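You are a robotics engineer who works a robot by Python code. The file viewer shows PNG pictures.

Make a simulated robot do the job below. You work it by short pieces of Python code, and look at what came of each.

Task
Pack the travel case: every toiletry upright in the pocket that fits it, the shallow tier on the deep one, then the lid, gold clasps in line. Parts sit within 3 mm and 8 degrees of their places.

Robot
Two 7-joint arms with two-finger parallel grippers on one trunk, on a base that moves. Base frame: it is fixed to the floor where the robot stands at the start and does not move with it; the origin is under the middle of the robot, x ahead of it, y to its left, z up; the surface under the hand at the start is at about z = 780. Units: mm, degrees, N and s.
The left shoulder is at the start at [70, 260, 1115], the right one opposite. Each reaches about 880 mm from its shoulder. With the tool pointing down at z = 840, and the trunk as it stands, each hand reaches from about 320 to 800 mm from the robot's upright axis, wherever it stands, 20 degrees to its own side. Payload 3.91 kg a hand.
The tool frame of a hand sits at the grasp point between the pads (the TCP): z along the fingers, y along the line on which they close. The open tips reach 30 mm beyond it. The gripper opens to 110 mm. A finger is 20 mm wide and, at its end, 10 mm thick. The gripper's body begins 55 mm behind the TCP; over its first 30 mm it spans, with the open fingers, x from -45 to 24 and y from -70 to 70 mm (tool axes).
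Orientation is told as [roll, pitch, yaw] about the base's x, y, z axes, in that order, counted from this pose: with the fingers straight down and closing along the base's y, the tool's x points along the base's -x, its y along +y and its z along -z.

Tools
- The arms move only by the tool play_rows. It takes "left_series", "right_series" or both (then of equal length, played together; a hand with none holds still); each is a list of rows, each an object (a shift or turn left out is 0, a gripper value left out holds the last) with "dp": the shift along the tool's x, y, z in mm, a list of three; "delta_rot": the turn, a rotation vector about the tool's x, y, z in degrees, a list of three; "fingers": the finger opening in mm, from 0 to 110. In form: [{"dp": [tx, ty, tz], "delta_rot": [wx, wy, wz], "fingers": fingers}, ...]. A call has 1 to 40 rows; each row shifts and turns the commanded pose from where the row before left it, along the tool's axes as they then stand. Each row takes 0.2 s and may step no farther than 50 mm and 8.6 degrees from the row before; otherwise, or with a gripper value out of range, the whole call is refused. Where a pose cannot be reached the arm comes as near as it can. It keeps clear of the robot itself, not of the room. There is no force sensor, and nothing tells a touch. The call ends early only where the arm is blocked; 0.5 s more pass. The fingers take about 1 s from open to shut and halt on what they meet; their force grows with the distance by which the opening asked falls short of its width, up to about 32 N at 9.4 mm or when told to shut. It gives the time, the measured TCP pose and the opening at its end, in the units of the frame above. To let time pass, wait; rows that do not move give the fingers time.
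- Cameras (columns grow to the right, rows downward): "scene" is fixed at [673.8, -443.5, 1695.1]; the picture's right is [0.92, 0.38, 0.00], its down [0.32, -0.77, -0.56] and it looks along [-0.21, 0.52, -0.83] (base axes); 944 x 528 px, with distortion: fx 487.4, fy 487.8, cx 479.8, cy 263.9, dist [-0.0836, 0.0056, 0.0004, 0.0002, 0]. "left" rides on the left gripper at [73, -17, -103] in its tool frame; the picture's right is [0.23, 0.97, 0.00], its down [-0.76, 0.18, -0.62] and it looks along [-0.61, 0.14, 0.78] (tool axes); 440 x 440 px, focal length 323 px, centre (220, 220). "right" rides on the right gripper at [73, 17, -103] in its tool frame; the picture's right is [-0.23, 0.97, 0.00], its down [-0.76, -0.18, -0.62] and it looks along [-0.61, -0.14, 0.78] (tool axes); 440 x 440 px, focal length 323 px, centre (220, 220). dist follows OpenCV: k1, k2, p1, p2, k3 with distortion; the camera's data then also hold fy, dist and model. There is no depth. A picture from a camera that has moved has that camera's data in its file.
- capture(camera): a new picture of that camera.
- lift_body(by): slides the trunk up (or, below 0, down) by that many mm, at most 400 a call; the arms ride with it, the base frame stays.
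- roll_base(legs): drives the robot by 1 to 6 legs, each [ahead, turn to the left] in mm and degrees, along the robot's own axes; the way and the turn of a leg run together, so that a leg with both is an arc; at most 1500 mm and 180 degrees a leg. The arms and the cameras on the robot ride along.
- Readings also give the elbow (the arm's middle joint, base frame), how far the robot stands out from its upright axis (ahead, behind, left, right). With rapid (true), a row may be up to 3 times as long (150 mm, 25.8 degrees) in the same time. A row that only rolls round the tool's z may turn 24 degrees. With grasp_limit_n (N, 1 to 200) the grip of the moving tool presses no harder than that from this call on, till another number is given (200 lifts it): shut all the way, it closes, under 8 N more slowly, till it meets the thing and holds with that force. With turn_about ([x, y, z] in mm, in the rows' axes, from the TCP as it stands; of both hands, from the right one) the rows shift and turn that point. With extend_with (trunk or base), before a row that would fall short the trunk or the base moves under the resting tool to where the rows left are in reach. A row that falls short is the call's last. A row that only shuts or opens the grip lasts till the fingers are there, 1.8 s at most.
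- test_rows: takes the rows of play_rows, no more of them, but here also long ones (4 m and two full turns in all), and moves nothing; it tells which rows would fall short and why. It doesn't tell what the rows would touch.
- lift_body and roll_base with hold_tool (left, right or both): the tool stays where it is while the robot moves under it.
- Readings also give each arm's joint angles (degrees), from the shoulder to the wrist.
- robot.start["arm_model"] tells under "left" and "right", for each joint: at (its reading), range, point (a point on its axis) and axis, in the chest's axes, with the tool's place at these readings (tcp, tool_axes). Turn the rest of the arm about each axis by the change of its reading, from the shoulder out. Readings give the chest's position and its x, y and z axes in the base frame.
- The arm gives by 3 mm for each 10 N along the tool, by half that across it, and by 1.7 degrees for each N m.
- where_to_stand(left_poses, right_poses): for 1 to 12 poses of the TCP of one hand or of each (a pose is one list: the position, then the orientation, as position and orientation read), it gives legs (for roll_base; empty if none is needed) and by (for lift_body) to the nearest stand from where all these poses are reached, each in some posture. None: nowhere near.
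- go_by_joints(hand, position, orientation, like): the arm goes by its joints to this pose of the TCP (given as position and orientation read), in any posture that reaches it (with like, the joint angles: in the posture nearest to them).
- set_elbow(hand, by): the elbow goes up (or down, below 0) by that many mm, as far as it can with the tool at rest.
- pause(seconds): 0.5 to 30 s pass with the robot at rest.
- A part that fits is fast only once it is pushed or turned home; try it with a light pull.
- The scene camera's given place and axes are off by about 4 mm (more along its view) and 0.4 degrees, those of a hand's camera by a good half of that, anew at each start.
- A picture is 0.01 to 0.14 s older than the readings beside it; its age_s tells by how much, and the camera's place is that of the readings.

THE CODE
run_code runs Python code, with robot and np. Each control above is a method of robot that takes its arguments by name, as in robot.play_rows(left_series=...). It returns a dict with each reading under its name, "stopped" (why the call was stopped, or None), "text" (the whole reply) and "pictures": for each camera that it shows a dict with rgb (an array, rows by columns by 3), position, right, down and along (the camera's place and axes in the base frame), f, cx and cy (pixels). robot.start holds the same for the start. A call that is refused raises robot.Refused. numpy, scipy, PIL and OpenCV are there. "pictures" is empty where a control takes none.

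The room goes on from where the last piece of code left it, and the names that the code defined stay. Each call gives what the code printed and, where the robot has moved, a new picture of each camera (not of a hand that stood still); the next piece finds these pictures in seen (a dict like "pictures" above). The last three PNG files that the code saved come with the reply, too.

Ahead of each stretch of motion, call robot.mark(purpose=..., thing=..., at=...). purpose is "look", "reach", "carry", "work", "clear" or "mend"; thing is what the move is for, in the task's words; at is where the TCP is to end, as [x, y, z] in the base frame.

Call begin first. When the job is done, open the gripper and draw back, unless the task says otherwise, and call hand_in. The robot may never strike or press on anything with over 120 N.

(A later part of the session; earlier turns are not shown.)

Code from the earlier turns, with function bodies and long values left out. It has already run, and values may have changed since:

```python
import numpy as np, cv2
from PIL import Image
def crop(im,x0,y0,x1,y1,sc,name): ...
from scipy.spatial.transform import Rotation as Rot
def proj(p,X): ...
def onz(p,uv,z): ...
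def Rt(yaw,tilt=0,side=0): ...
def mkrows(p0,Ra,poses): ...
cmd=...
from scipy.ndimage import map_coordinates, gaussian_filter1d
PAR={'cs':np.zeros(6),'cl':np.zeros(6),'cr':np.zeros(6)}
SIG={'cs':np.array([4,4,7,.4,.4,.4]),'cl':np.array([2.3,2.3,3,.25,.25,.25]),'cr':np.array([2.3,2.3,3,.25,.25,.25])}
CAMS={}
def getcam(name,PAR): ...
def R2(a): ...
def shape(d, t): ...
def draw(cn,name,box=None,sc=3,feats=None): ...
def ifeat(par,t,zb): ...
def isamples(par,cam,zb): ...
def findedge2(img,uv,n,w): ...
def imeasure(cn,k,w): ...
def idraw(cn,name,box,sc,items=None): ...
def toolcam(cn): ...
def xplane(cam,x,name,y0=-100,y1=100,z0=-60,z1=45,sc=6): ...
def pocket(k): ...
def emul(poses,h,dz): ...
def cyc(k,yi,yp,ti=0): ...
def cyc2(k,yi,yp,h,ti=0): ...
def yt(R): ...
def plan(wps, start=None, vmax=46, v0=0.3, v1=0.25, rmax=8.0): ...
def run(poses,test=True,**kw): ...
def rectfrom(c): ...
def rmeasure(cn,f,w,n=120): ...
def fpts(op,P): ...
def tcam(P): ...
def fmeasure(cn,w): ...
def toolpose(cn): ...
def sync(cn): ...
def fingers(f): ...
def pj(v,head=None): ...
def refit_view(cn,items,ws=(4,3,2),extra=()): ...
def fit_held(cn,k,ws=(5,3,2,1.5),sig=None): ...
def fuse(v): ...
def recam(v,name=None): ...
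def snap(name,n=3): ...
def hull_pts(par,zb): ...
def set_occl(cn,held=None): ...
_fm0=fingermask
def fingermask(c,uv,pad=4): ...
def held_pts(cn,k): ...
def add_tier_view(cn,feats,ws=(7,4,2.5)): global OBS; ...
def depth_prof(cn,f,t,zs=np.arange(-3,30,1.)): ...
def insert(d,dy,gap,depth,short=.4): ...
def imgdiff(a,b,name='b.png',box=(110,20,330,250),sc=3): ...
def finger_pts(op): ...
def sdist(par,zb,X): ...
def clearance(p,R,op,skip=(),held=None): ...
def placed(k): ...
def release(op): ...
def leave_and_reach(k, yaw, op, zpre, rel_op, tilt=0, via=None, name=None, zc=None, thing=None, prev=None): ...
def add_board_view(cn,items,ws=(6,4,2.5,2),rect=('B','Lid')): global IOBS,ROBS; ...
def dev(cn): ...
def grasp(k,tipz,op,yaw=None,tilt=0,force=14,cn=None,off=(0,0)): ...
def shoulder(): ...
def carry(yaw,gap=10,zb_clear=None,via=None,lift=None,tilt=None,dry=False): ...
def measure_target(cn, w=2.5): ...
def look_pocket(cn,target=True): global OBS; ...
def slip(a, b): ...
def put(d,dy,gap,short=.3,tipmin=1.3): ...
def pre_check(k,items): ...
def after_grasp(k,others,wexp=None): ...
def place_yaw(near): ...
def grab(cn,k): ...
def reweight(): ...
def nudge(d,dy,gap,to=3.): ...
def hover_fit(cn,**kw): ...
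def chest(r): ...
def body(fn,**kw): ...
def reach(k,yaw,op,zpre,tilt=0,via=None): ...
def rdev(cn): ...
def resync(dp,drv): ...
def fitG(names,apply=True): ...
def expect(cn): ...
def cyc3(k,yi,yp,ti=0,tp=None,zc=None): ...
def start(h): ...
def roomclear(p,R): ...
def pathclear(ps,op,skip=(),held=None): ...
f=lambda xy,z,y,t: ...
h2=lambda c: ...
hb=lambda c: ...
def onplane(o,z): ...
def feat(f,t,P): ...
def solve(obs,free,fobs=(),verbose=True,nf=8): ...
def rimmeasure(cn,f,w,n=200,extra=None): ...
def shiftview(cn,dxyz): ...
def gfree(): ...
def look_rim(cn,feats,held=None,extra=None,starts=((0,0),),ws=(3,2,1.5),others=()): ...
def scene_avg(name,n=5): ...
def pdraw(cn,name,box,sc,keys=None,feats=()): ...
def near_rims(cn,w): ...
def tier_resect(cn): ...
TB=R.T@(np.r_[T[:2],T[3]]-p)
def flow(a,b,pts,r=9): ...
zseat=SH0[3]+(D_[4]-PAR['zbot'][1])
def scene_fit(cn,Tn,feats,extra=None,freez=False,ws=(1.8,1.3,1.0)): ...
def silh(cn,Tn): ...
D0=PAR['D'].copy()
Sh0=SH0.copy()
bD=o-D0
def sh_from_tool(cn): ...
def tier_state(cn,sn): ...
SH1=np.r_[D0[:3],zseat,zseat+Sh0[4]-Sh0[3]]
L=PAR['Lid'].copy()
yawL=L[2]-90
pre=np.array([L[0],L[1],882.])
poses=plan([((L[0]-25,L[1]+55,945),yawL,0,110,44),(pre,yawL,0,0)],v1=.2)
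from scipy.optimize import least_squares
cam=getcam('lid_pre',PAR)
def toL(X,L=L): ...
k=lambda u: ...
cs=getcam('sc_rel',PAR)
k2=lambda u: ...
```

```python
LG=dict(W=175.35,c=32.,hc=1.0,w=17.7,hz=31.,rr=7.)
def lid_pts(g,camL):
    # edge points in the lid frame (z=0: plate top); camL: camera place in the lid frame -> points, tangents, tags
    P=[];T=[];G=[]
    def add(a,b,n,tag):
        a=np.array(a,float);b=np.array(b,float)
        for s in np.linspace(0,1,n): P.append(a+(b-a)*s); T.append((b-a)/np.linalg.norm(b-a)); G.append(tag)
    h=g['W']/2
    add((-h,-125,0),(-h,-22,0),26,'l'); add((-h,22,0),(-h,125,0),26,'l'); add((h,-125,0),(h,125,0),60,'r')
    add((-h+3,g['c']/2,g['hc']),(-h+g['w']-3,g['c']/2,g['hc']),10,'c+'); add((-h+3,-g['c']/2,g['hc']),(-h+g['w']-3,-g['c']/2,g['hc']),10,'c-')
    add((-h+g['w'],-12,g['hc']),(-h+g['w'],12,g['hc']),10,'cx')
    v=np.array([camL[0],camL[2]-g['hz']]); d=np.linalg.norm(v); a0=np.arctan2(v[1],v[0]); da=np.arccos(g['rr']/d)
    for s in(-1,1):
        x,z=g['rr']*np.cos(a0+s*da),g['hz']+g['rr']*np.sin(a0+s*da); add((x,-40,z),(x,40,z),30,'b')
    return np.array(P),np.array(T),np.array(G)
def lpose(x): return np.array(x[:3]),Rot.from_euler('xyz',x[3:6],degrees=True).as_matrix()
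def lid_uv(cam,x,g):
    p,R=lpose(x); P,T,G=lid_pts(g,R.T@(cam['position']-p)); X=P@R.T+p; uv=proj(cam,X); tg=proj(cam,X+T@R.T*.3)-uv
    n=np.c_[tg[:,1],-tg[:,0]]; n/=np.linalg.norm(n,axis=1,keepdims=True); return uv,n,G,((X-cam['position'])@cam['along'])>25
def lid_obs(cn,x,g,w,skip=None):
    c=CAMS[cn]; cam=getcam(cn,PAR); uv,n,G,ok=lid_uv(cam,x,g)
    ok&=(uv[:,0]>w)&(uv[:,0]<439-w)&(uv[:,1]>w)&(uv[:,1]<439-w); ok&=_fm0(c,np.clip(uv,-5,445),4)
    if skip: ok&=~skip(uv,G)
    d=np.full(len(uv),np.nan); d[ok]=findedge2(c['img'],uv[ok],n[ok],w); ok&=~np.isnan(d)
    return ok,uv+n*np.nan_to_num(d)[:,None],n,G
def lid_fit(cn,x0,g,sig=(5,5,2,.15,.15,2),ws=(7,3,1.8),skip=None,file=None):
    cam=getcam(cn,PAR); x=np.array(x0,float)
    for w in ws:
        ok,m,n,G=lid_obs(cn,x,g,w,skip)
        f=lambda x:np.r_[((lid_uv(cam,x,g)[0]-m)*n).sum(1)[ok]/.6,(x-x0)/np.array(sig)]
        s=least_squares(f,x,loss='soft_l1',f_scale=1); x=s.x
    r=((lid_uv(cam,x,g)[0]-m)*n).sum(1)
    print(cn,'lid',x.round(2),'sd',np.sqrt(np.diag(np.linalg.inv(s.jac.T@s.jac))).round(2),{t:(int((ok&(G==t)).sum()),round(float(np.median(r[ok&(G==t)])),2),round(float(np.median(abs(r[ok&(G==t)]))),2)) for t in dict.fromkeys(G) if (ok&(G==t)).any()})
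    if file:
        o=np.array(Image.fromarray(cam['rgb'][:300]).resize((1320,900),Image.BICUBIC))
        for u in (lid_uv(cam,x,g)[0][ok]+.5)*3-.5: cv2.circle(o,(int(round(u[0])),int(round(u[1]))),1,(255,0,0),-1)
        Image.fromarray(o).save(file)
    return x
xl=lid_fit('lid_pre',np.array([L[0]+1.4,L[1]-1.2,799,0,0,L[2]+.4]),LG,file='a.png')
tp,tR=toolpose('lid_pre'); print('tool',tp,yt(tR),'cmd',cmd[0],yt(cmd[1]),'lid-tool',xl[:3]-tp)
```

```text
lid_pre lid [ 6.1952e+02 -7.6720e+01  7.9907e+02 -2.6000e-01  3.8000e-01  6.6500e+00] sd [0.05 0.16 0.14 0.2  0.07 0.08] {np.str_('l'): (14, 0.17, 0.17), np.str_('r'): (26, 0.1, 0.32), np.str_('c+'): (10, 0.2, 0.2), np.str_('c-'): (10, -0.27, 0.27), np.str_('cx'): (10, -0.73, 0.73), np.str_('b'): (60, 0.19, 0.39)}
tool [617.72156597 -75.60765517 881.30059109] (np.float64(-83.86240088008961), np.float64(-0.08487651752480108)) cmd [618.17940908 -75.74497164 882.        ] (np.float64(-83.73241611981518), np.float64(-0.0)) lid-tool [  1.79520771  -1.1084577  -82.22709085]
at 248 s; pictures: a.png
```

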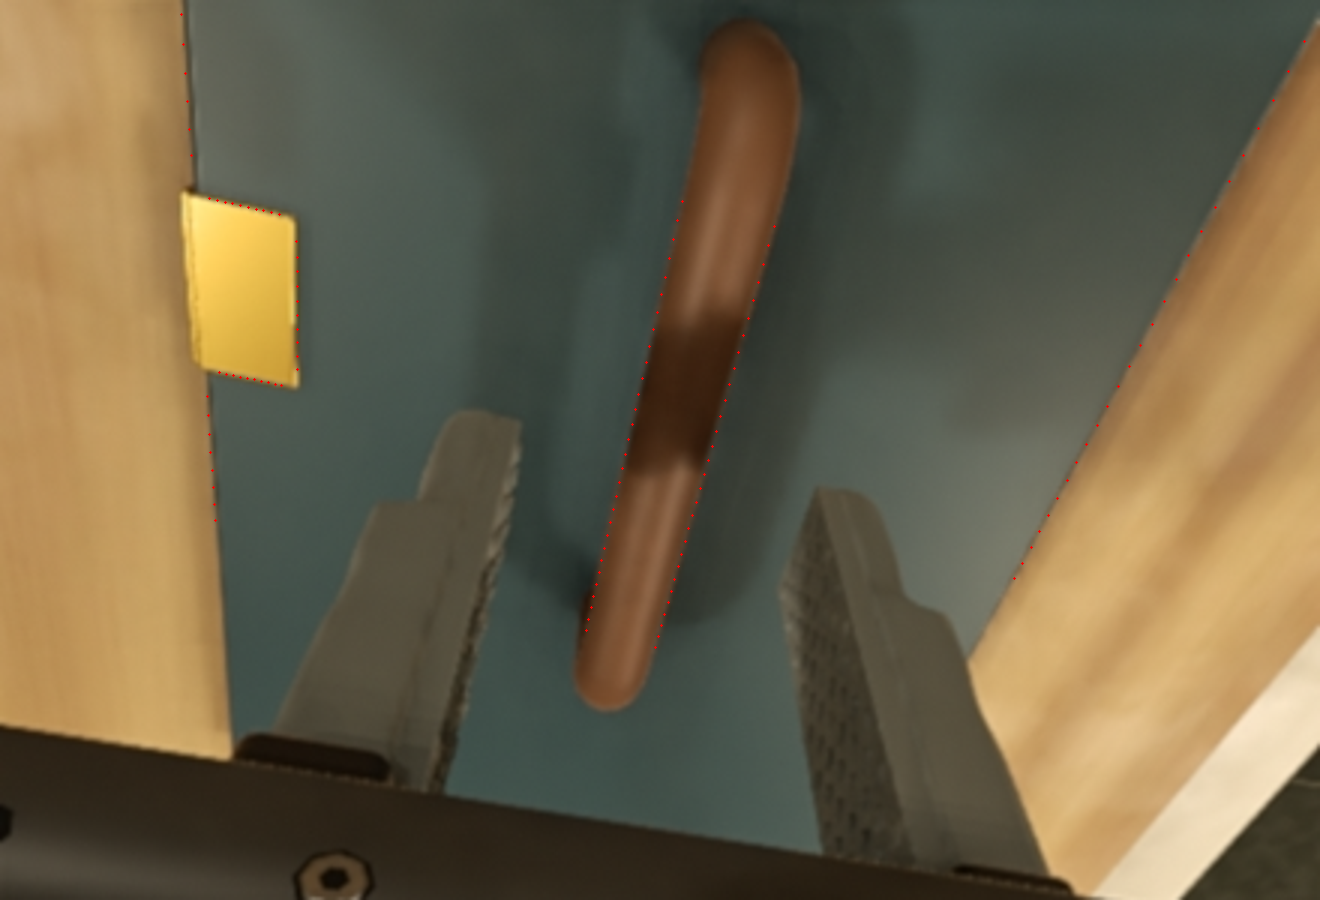

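```python
gp=np.array([cmd[0][0]+1.4,cmd[0][1]-1.0,839.]); gy=yawL+.4
robot.mark(purpose='reach',thing='lid',at=gp.tolist())
poses=plan([(gp,gy,0,0,30)],vmax=25,v0=.35,v1=.2); poses.append((gp,Rt(gy),0))
r=run(poses,grasp_limit_n=200)
snap('lid_g'); scene_avg('sc_lidg',6)
xg=lid_fit('lid_g',xl,LG,file='a.png')
tp,tR=toolpose('lid_g'); print('tool',tp,yt(tR),'cmd',cmd[0],yt(cmd[1]),'lid-tool',xg[:3]-tp)
```

```text
5 rows; stopped None pos [619.5 -76.8 838.2] err [-0.1 -0.1 -0.8] [ 0.3   0.03 -0.17] open 13.8 q [72, 36, -105, 76, -62, -8, 86]
lid_g lid [ 6.2012e+02 -7.6010e+01  7.9901e+02 -7.0000e-02  2.9000e-01  6.6300e+00] sd [0.05 0.15 0.09 0.13 0.06 0.07] {np.str_('l'): (19, 0.2, 0.2), np.str_('r'): (23, 0.02, 0.2), np.str_('c+'): (10, 0.23, 0.23), np.str_('c-'): (10, -0.3, 0.3), np.str_('cx'): (10, -1.0, 1.0), np.str_('b'): (20, 0.17, 0.32)}
tool [619.84889899 -76.56362745 838.62970038] (np.float64(-83.455916892071), np.float64(-0.1629351483159425)) cmd [619.57940908 -76.74497164 839.        ] (np.float64(-83.33241611981518), np.float64(-0.0)) lid-tool [  0.27499642   0.55310417 -39.62192678]
at 250 s; pictures: scene, left, a.png
```

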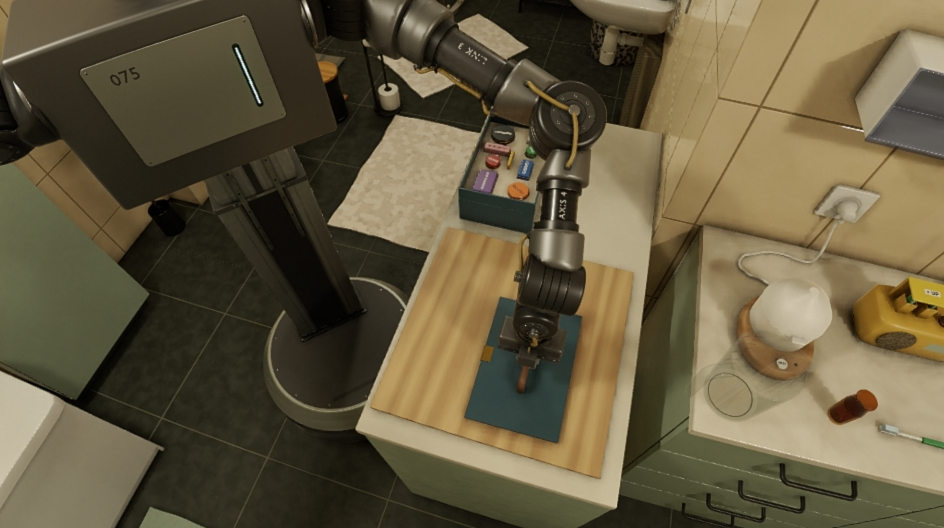

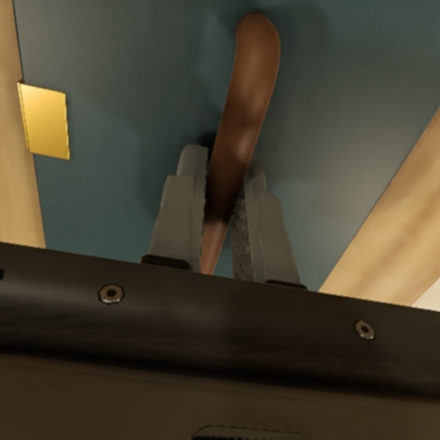

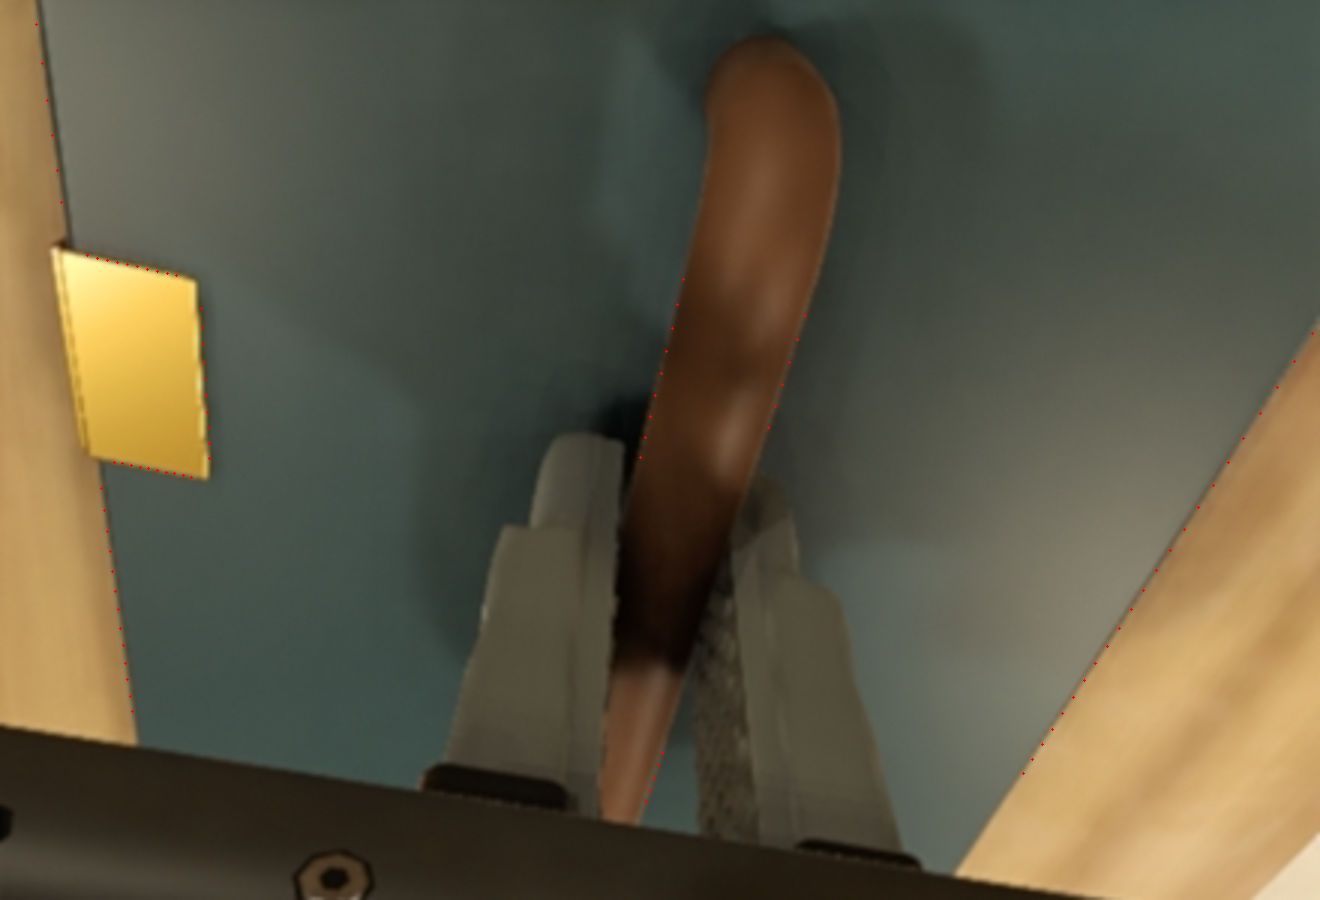

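```python
tp,tR=toolpose('lid_g'); pL,RL=lpose(xg); LB=tR.T@(pL-tp); LR=tR.T@RL; print('lid in tool',LB)
hov=np.array([421.9,360.3,949.]); hy=-84.08
g0=cmd[0].copy()
poses=plan([((g0[0],g0[1],900),gy,0,45),((585,0,974),gy,0,70),((hov[0]+4,hov[1]-10,974),hy,0,35),(hov,hy,0,0)],vmax=38,v0=.25,v1=.15)
from matplotlib.path import Path
case=Path(shape(np.array([175.35+20,265.1+20]),np.arange(80)/80)[0]@R2(D0[2]).T+D0[:2])
edge=shape(np.array([175.35,265.1]),np.arange(200)/200)[0]
for p,R,_ in poses:
    ov=case.contains_points(edge@R2(yt(R)[0]+90).T+p[:2]).any(); print(p.round(), 'gap %.0f'%(p[2]-52.8-887.7) if ov else '')
print(robot.test_rows(left_series=mkrows(cmd[0],cmd[1],poses))['text'])
```

```text
lid in tool [ 0.40548315  0.35309917 39.62309343]
Traceback (most recent call last):
  File "code102", line 5, in <module>
    from matplotlib.path import Path
ModuleNotFoundError: No module named 'matplotlib'
at 250 s; pictures: none, as the robot has not moved
```

```python
edge=shape(np.array([175.35,265.1]),np.arange(200)/200)[0]; gaps=[]
for p,R,_ in poses:
    l=(edge@R2(yt(R)[0]+90).T+p[:2]-D0[:2])@R2(D0[2]); ov=(abs(l)<[175.35/2+25,265.1/2+25]).all(1).any()
    print(p.round().tolist(), 'gap %.0f'%(p[2]-52.8-887.7) if ov else '')
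    if ov and np.linalg.norm(p[:2]-hov[:2])>15: gaps.append(p[2]-52.8-887.7)
assert min(gaps)>22
robot.mark(purpose='carry',thing='lid',at=[hov[0],hov[1],934.])
r=run(poses)
snap('lid_h'); scene_avg('sc_lidh',6)
tp,tR=toolpose('lid_h'); x0=np.r_[tp+tR@LB,Rot.from_matrix(tR@LR).as_euler('xyz',degrees=True)]
xh=lid_fit('lid_h',x0,LG,sig=(3,3,2,2,2,2),ws=(3,1.8),file='a.png'); print('pred',x0.round(2),'tool',tp,'dev',dev('lid_h'))
crop(CAMS['sc_lidh']['pic']['rgb'],445,95,575,245,7,'b.png')
```

```text
[620.0, -77.0, 848.0] 
[619.0, -76.0, 871.0] 
[614.0, -65.0, 904.0] 
[604.0, -43.0, 933.0] 
[592.0, -15.0, 955.0] 
[578.0, 16.0, 968.0] 
[562.0, 50.0, 974.0] 
[547.0, 84.0, 974.0] gap 34
[531.0, 118.0, 974.0] gap 34
[516.0, 153.0, 974.0] gap 34
[500.0, 187.0, 974.0] gap 34
[485.0, 221.0, 974.0] gap 34
[469.0, 255.0, 974.0] gap 34
[454.0, 289.0, 974.0] gap 34
[438.0, 323.0, 974.0] gap 33
[427.0, 348.0, 966.0] gap 26
[423.0, 358.0, 954.0] gap 14
[422.0, 360.0, 949.0] gap 8
18 rows; stopped None pos [422.3 362.8 947.4] err [ 0.4  2.5 -1.6] [-0.1  -0.01 -0.12] open 13.7 q [84, 120, -119, 132, -60, -20, 50]
lid_h lid [ 4.2237e+02  3.6213e+02  9.0853e+02 -2.9000e-01  3.7000e-01  6.0200e+00] sd [0.06 0.16 0.09 0.15 0.07 0.08] {np.str_('l'): (19, 0.06, 0.3), np.str_('r'): (24, -0.08, 0.1), np.str_('c+'): (10, -0.2, 0.37), np.str_('c-'): (10, 0.09, 0.09), np.str_('cx'): (10, -0.63, 0.64), np.str_('b'): (22, 0.26, 0.77)}
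pred [ 4.2264e+02  3.6180e+02  9.0837e+02 -2.5000e-01  2.3000e-01  5.9700e+00] tool [422.30570751 361.36609643 947.99592988] dev [ 0.40570751  1.06609643 -1.00407012]
at 254 s; pictures: scene, left, a.png, b.png
```

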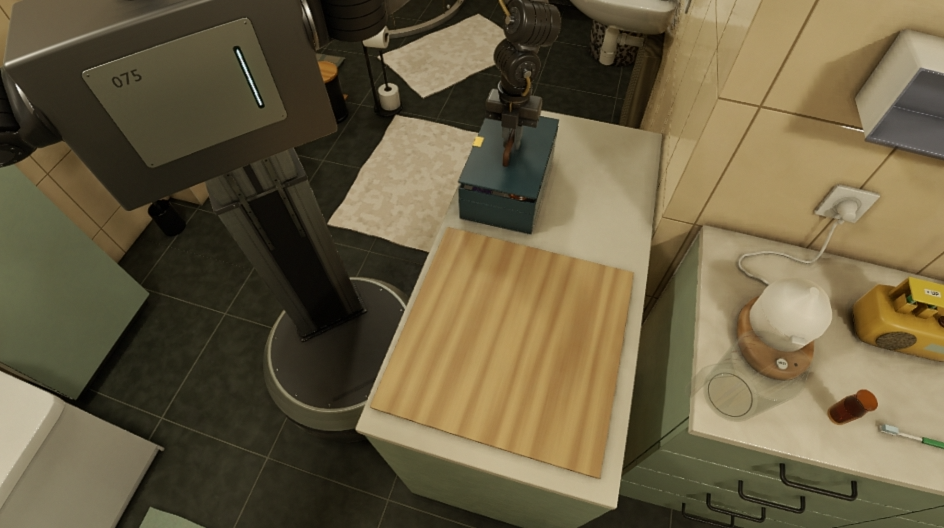

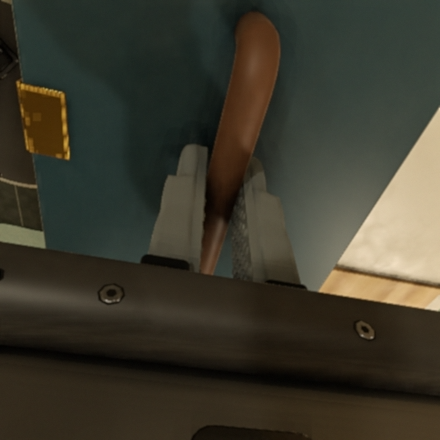

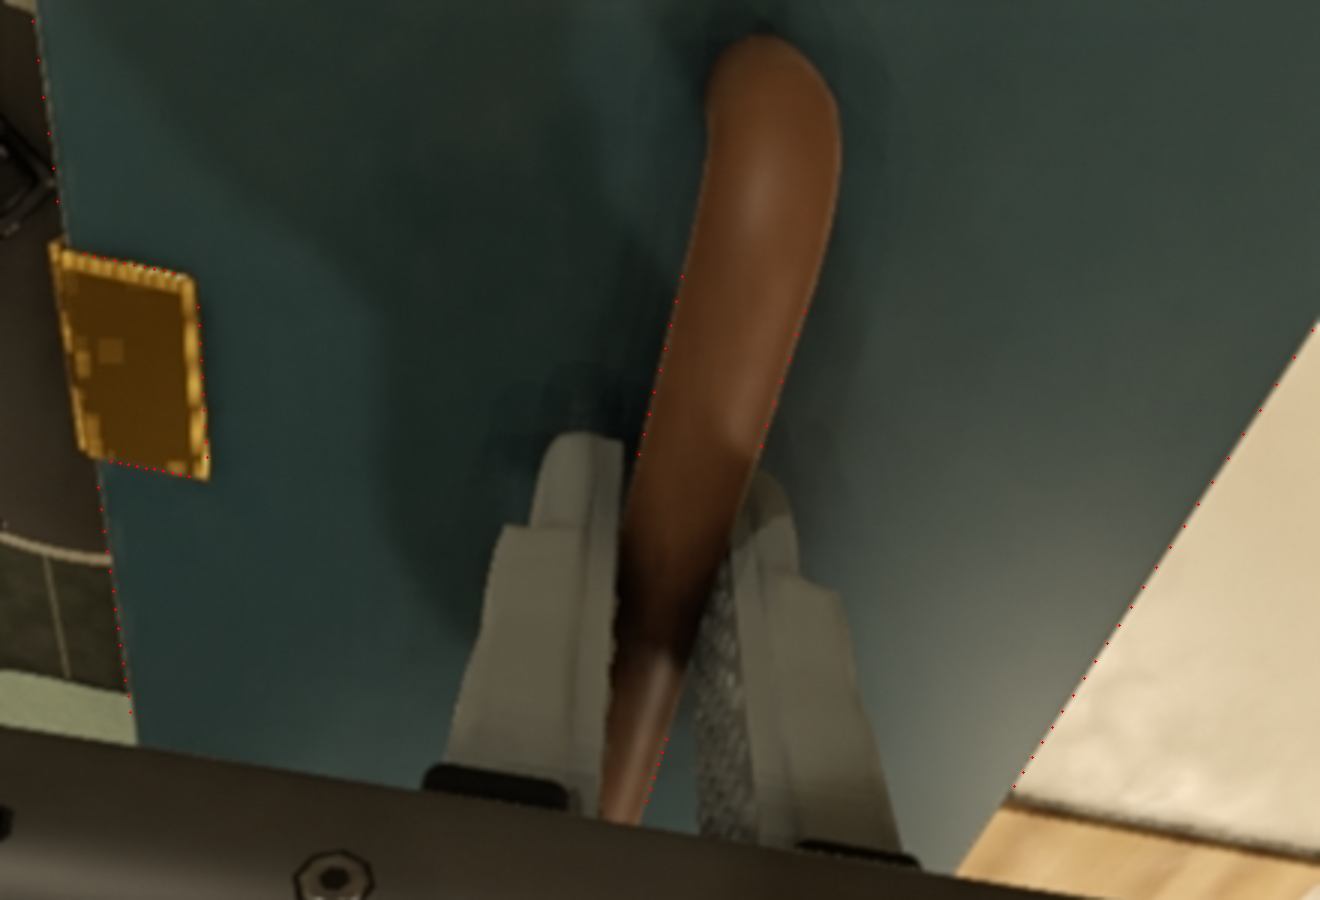

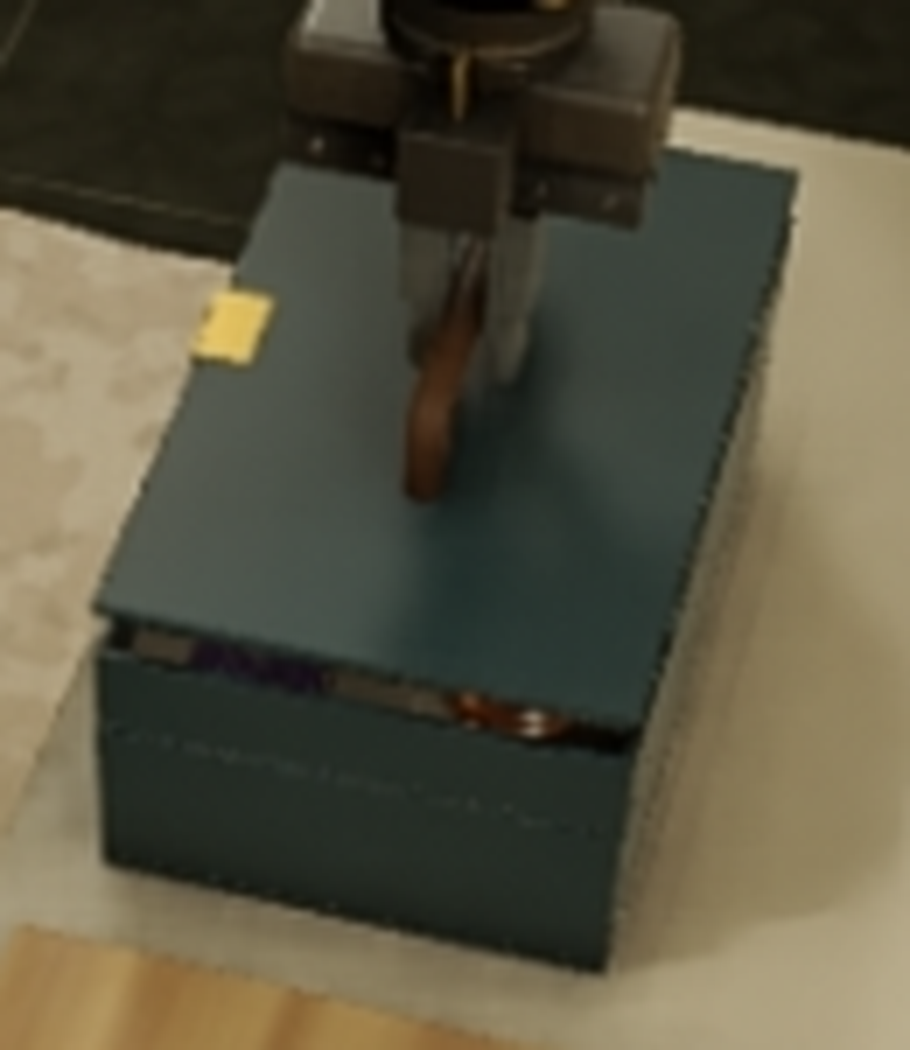

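```python
def sil_fit(sn,x,z,W=175.35,H=265.1):
    c=CAMS[sn]; cam=getcam(sn,PAR); Q=R2(x[2]); out={}
    segs={'left':([(-W/2,y) for y in list(np.arange(-120,-24,4.))+list(np.arange(24,50,4.))],(-1,0)),'far':([(xx,H/2) for xx in np.arange(50,83,2.)],(0,1)),'right':([(W/2,y) for y in np.arange(108,129,2.)],(1,0))}
    for k_,(P,n) in segs.items():
        X=np.c_[np.array(P)@Q.T+x[:2],np.full(len(P),z)]; N=np.r_[Q@n,0]; T=np.r_[-N[1],N[0],0]
        uv=proj(cam,X); tg=proj(cam,X+T)-uv; nn=np.c_[tg[:,1],-tg[:,0]]; nn/=np.linalg.norm(nn,axis=1,keepdims=True); g=((proj(cam,X+N)-uv)*nn).sum(1)
        d=findedge2(c['img'],uv,nn,2.)/g; out[k_]=(round(float(np.nanmean(d)),2),round(float(np.nanstd(d)),2))
    return out
print('rim ',sil_fit('sc_rel',D0[:3],SH1[4]))
print('rim ',sil_fit('sc_lidg',D0[:3],SH1[4]))
print('lid ',sil_fit('sc_lidh',D0[:3],xh[2]))
print('lid on board',sil_fit('sc_lidg',np.r_[xg[:2],xg[5]],xg[2]))
# the shallow tier as the hand camera saw it from nearly this place
PAR['Sh']=SH1.copy(); ob=[]
cam=getcam('tier_rel',PAR); c=CAMS['tier_rel']; Q=R2(D0[2])
for s in(-1,1):
    ys=np.arange(-60,60,4.); ys=ys[abs(ys)>20] if s<0 else ys
    X=np.c_[np.c_[np.full(len(ys),s*175.35/2),ys]@Q.T+D0[:2],np.full(len(ys),SH1[4])]; N=np.r_[Q@[1,0],0]; T=np.r_[-N[1],N[0],0]
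    uv=proj(cam,X); ok=(uv[:,0]<436)&(uv[:,1]>3); X=X[ok]; uv=uv[ok]; tg=proj(cam,X+T)-uv; nn=np.c_[tg[:,1],-tg[:,0]]; nn/=np.linalg.norm(nn,axis=1,keepdims=True); g=((proj(cam,X+N)-uv)*nn).sum(1)
    d=findedge2(c['img'],uv,nn,2.5)/g; print('hand rim side',s,np.nanmedian(d).round(2),np.polyfit(ys[ok][~np.isnan(d)],d[~np.isnan(d)],1).round(4))
PAR['Sh']=Sh0.copy()
print('tier clasp',(onz(cam,k([[116,211],[136,396]]),884.)[:,:2]-D0[:2])@Q)
a,b=CAMS['tier_rel']['pic']['rgb'],CAMS['lid_h']['pic']['rgb']
print('bg flow',flow('tier_rel','lid_h',[(18,60),(18,185),(20,228),(380,272),(410,290)]))
for X in ([500,190,786],):
    print(proj(getcam('lid_h',PAR),X)-proj(getcam('tier_rel',PAR),X))
crop(np.hstack([a[:310],b[:310]]),0,0,880,310,2,'a.png')
```

```text
rim  {'left': (-0.87, 1.09), 'far': (0.91, 0.18), 'right': (1.39, 0.38)}
rim  {'left': (-0.91, 1.06), 'far': (-1.21, 4.61), 'right': (1.47, 2.33)}
lid  {'left': (-0.07, 0.75), 'far': (0.43, 0.31), 'right': (0.97, 0.39)}
lid on board {'left': (1.07, 0.27), 'far': (-2.89, 1.96), 'right': (0.28, 0.42)}
hand rim side -1 -0.94 [-0.0048 -0.8192]
hand rim side 1 -0.07 [ 0.     -0.0685]
tier clasp [[-90.92232324  13.44822766]
 [-90.83184912 -18.58740272]]
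bg flow [(1.16, 0.7, 0.72), (2.09, 0.87, 0.99), (2.7, 0.88, 1.0), (4.51, 2.06, 1.0), (3.84, 1.98, 1.0)]
[[2.19663766 1.01936263]]
at 254 s; pictures: a.png
```

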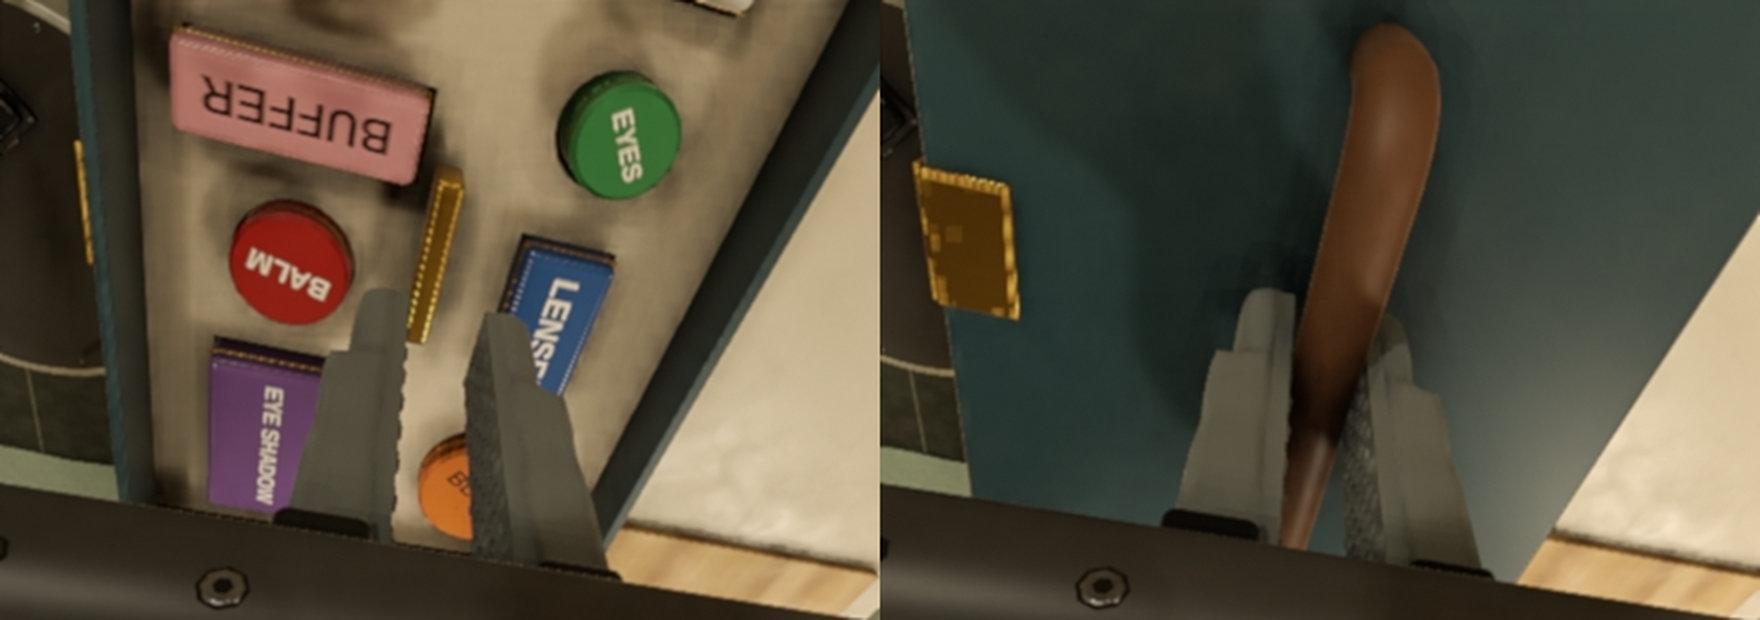

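```python
tgt=np.array([422.0,360.0,934.0])
robot.mark(purpose='carry',thing='lid',at=tgt.tolist())
poses=plan([(tgt,hy,0,0)],vmax=4,v0=.6,v1=.4)
r=run(poses)
def lid_state(cn,sn):
    snap(cn); scene_avg(sn,6)
    tp,tR=toolpose(cn); x0=np.r_[tp+tR@LB,Rot.from_matrix(tR@LR).as_euler('xyz',degrees=True)]
    x=lid_fit(cn,x0,LG,sig=(3,3,2,2,2,2),ws=(3,1.8)); print('pred',x0.round(2),'tool',tp.round(2),'dev',dev(cn).round(2),'plate top above rim %.1f'%(x[2]-SH1[4]))
    print('scene',sil_fit(sn,D0[:3],x[2])); crop(CAMS[sn]['pic']['rgb'],445,95,575,245,7,'b.png'); return x
xs=lid_state('lid_in','sc_lidin')
```

```text
6 rows; stopped None pos [423.4 362.  934. ] err [1.4 2.  0. ] [-0.1  -0.01 -0.02] open 13.7 q [85, 118, -123, 130, -58, -21, 49]
lid_in lid [ 4.2241e+02  3.6150e+02  8.9442e+02 -1.0000e-02  4.8000e-01  6.0700e+00] sd [0.05 0.16 0.08 0.14 0.07 0.08] {np.str_('l'): (19, 0.07, 0.21), np.str_('r'): (24, -0.07, 0.08), np.str_('c+'): (10, -0.2, 0.42), np.str_('c-'): (10, 0.09, 0.12), np.str_('cx'): (10, -0.55, 0.64), np.str_('b'): (22, 0.29, 0.77)}
pred [ 4.2275e+02  3.6106e+02  8.9428e+02 -2.5000e-01  2.5000e-01  6.0200e+00] tool [422.43 360.63 933.9 ] dev [ 0.43  0.63 -0.1 ] plate top above rim 6.8
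scene {'left': (0.35, 0.68), 'far': (1.46, 0.22), 'right': (1.61, 0.67)}
at 255 s; pictures: scene, left, b.png
```

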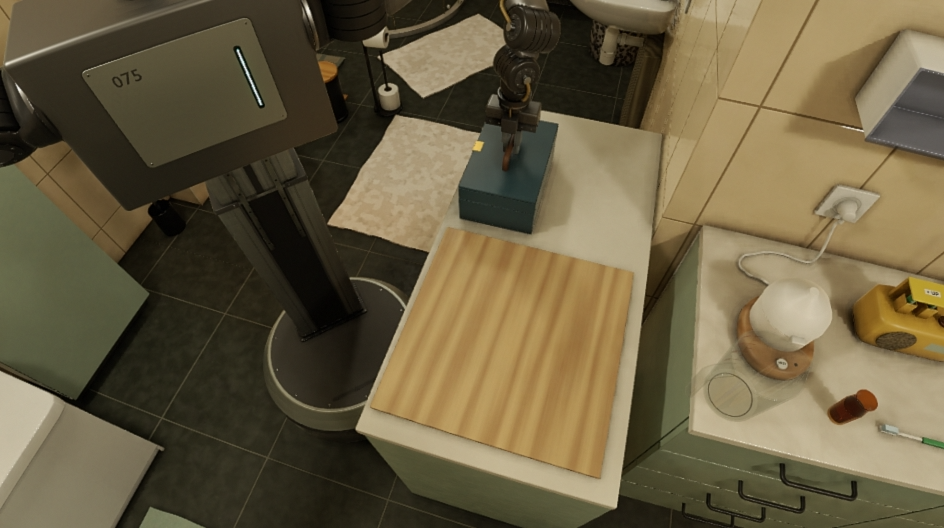

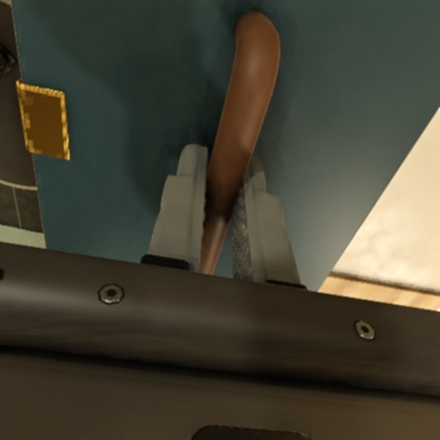

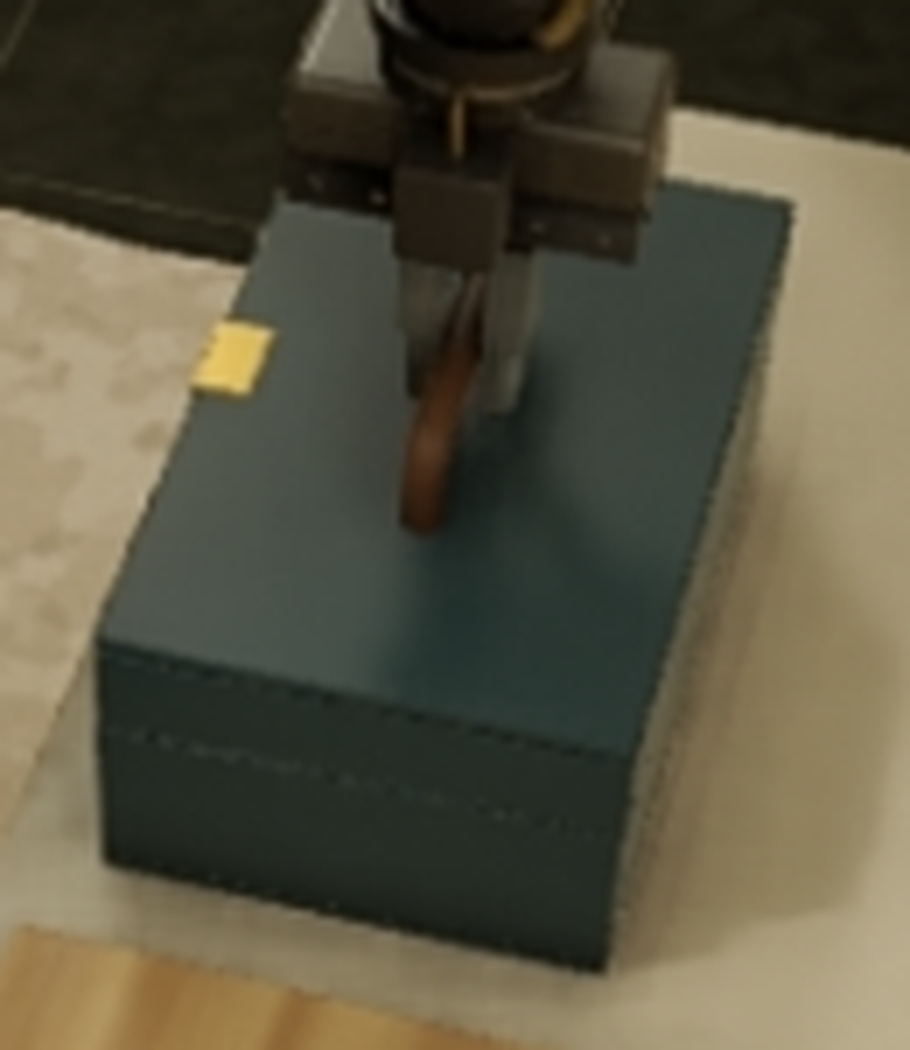

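```python
p0=cmd[0].copy()
robot.mark(purpose='work',thing='lid',at=(p0-[0,0,4]).tolist())
r=run([(p0-[0,0,2],cmd[1],None),(p0-[0,0,4],cmd[1],None)],test=False)
xp=lid_state('lid_press','sc_lidpress')
print('slip',flow('lid_in','lid_press',[(45,120),(255,25)]),'bg',flow('lid_in','lid_press',[(18,185),(20,232),(380,280),(410,292)]))
a=CAMS['sc_lidin']['pic']['rgb']; b=CAMS['sc_lidpress']['pic']['rgb']
o=np.hstack([a[165:240,450:550],b[165:240,450:550]]); o=(255*(o/255.)**.6).astype(np.uint8); crop(o,0,0,200,75,8,'a.png')
```

```text
2 rows; stopped None pos [423.2 361.6 933.5] err [1.2 1.6 3.5] [-0.1  -0.01 -0.02] open 13.7 q [85, 118, -123, 130, -57, -21, 49]
lid_press lid [ 4.2232e+02  3.6133e+02  8.9190e+02 -7.0000e-02  4.8000e-01  6.0700e+00] sd [0.06 0.16 0.08 0.14 0.07 0.08] {np.str_('l'): (19, -0.02, 0.21), np.str_('r'): (24, -0.06, 0.09), np.str_('c+'): (10, -0.29, 0.38), np.str_('c-'): (10, 0.1, 0.12), np.str_('cx'): (10, -0.57, 0.6), np.str_('b'): (21, 0.31, 0.8)}
pred [ 4.2265e+02  3.6092e+02  8.9177e+02 -2.5000e-01  2.3000e-01  6.0100e+00] tool [422.32 360.49 931.4 ] dev [0.32 0.49 1.4 ] plate top above rim 4.2
scene {'left': (1.11, 0.41), 'far': (3.77, 0.22), 'right': (1.66, 0.68)}
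slip [(-5.35, -8.0, 0.7), (-0.15, 0.16, 1.0)] bg [(-0.64, 0.05, 0.99), (-0.72, 0.0, 1.0), (0.94, -0.01, 1.0), (0.74, 0.04, 1.0)]
at 256 s; pictures: scene, b.png, a.png
```

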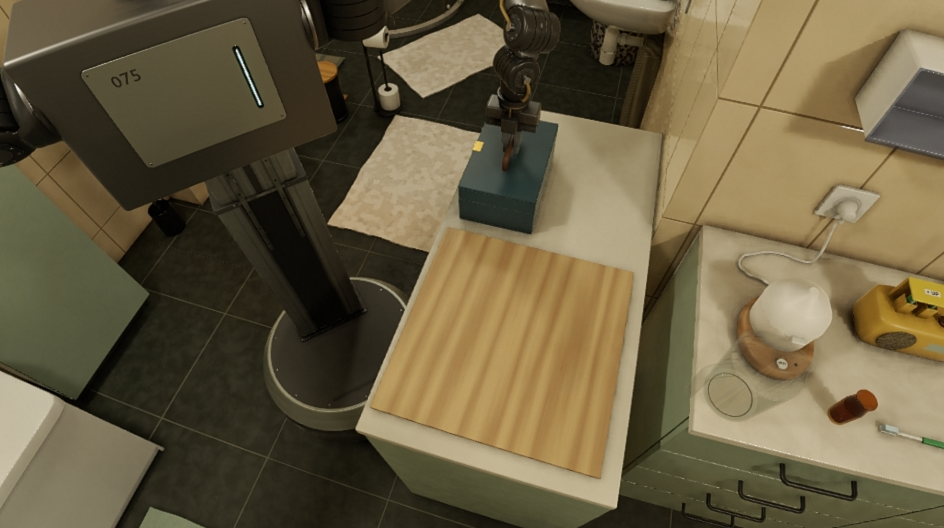

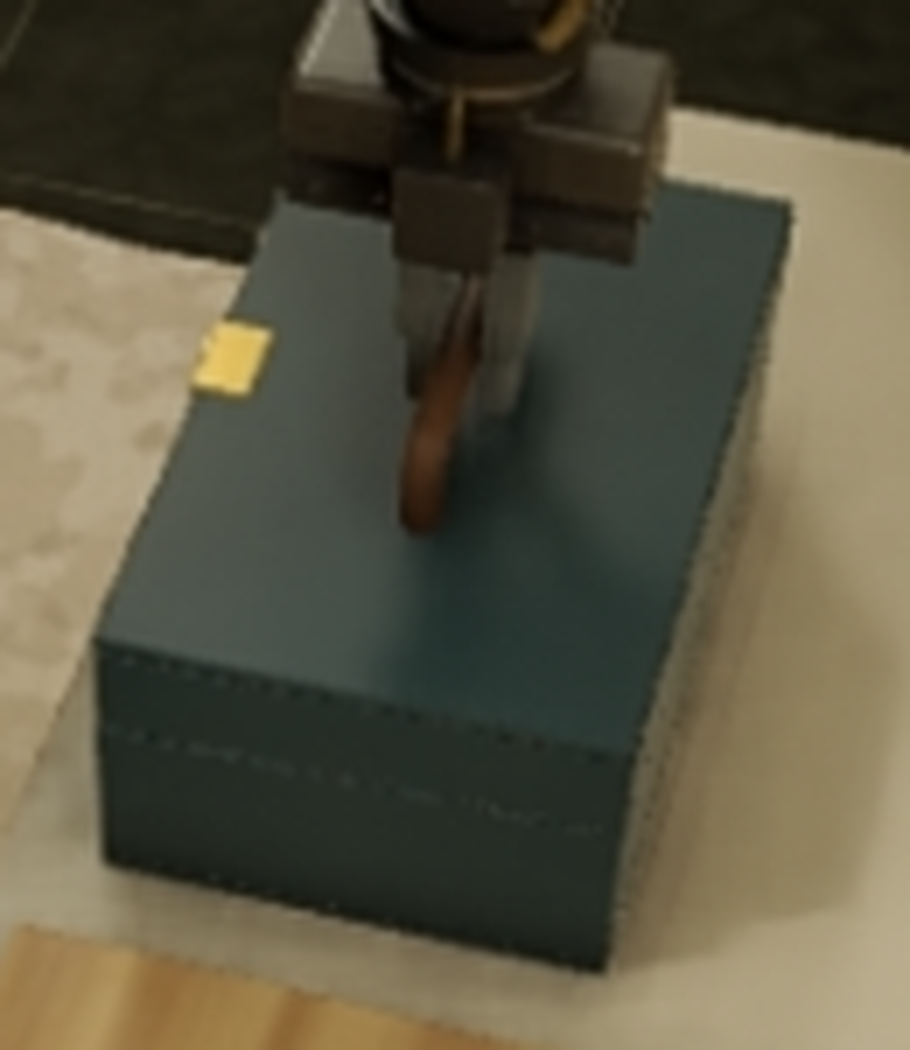

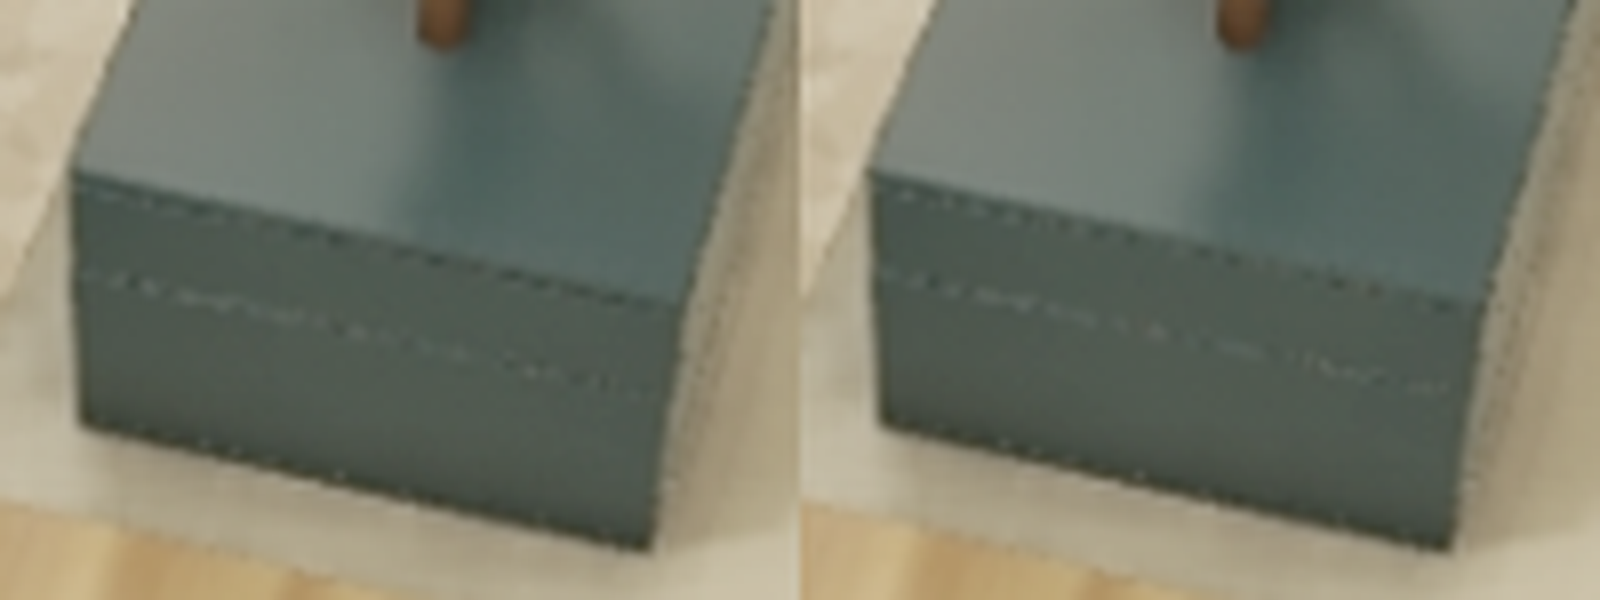

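```python
scene_avg('sc_lidpress',12)
def wall(sn,x,zs,xs=np.arange(-84,84,.5),side='near'):
    cam=getcam(sn,PAR); Q=R2(x[2]); XX,ZZ=np.meshgrid(xs,zs)
    P=np.c_[np.c_[XX.ravel(),np.full(XX.size,-265.1/2)]@Q.T+x[:2],ZZ.ravel()]; uv=proj(cam,P)
    return np.stack([map_coordinates(cam['rgb'][...,c].astype(float),[uv[:,1],uv[:,0]],order=3) for c in range(3)],-1).reshape(len(zs),len(xs),3)
zs=np.arange(920,840,-.5); W_=[wall(s,D0[:3],zs) for s in('sc_rel','sc_lidh','sc_lidin','sc_lidpress')]
o=np.hstack(W_); o=(255*np.clip(o/160,0,1)**.7).astype(np.uint8); o=cv2.resize(o,None,fx=1.3,fy=5,interpolation=cv2.INTER_CUBIC)
for z in(908.5,893.9,887.65,852.8):
    y=int(((920-z)/.5+.5)*5)
    for x in range(0,o.shape[1],437): cv2.line(o,(x,y),(x+18,y),(255,0,0),1)
Image.fromarray(o).save('a.png')
for z in np.arange(914,878,-1.5):
    i=int((920-z)/.5); print(z,[w[i].mean(0).round().astype(int).tolist() for w in W_])
```

```text
914.0 [[131, 99, 77], [61, 72, 65], [61, 71, 64], [61, 71, 64]]
912.5 [[131, 99, 77], [57, 68, 61], [60, 71, 64], [60, 71, 64]]
911.0 [[130, 99, 77], [51, 61, 54], [60, 71, 64], [60, 71, 64]]
909.5 [[130, 98, 77], [45, 52, 45], [60, 71, 64], [60, 71, 64]]
908.0 [[129, 98, 77], [40, 45, 37], [60, 71, 64], [60, 71, 64]]
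906.5 [[128, 99, 78], [38, 39, 32], [60, 71, 64], [60, 71, 65]]
905.0 [[128, 99, 79], [39, 37, 29], [60, 71, 65], [60, 71, 65]]
903.5 [[127, 99, 80], [42, 37, 29], [60, 72, 65], [60, 72, 65]]
902.0 [[124, 98, 80], [45, 37, 29], [60, 72, 65], [60, 72, 65]]
900.5 [[120, 96, 79], [45, 35, 27], [60, 72, 65], [61, 72, 66]]
899.0 [[115, 93, 77], [44, 33, 26], [59, 70, 64], [60, 71, 64]]
897.5 [[110, 90, 76], [42, 33, 26], [55, 66, 60], [56, 67, 61]]
896.0 [[105, 88, 75], [41, 33, 27], [49, 59, 53], [50, 61, 55]]
894.5 [[98, 86, 73], [39, 33, 27], [41, 51, 45], [44, 54, 48]]
893.0 [[89, 81, 70], [35, 33, 27], [35, 45, 38], [39, 48, 42]]
891.5 [[78, 76, 66], [33, 34, 29], [33, 41, 35], [36, 45, 38]]
890.0 [[67, 69, 60], [33, 37, 32], [33, 41, 35], [36, 44, 38]]
888.5 [[55, 59, 51], [35, 41, 36], [35, 43, 37], [37, 45, 38]]
887.0 [[43, 50, 43], [37, 44, 38], [36, 45, 38], [37, 45, 39]]
885.5 [[36, 44, 37], [37, 45, 39], [36, 45, 38], [36, 45, 38]]
884.0 [[34, 42, 35], [36, 45, 38], [36, 44, 37], [36, 44, 37]]
882.5 [[34, 43, 36], [36, 44, 38], [35, 44, 37], [36, 44, 37]]
881.0 [[35, 43, 37], [36, 44, 37], [35, 44, 37], [36, 44, 37]]
879.5 [[35, 44, 37], [36, 44, 37], [36, 44, 37], [36, 44, 37]]
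at 256 s; pictures: a.png
```

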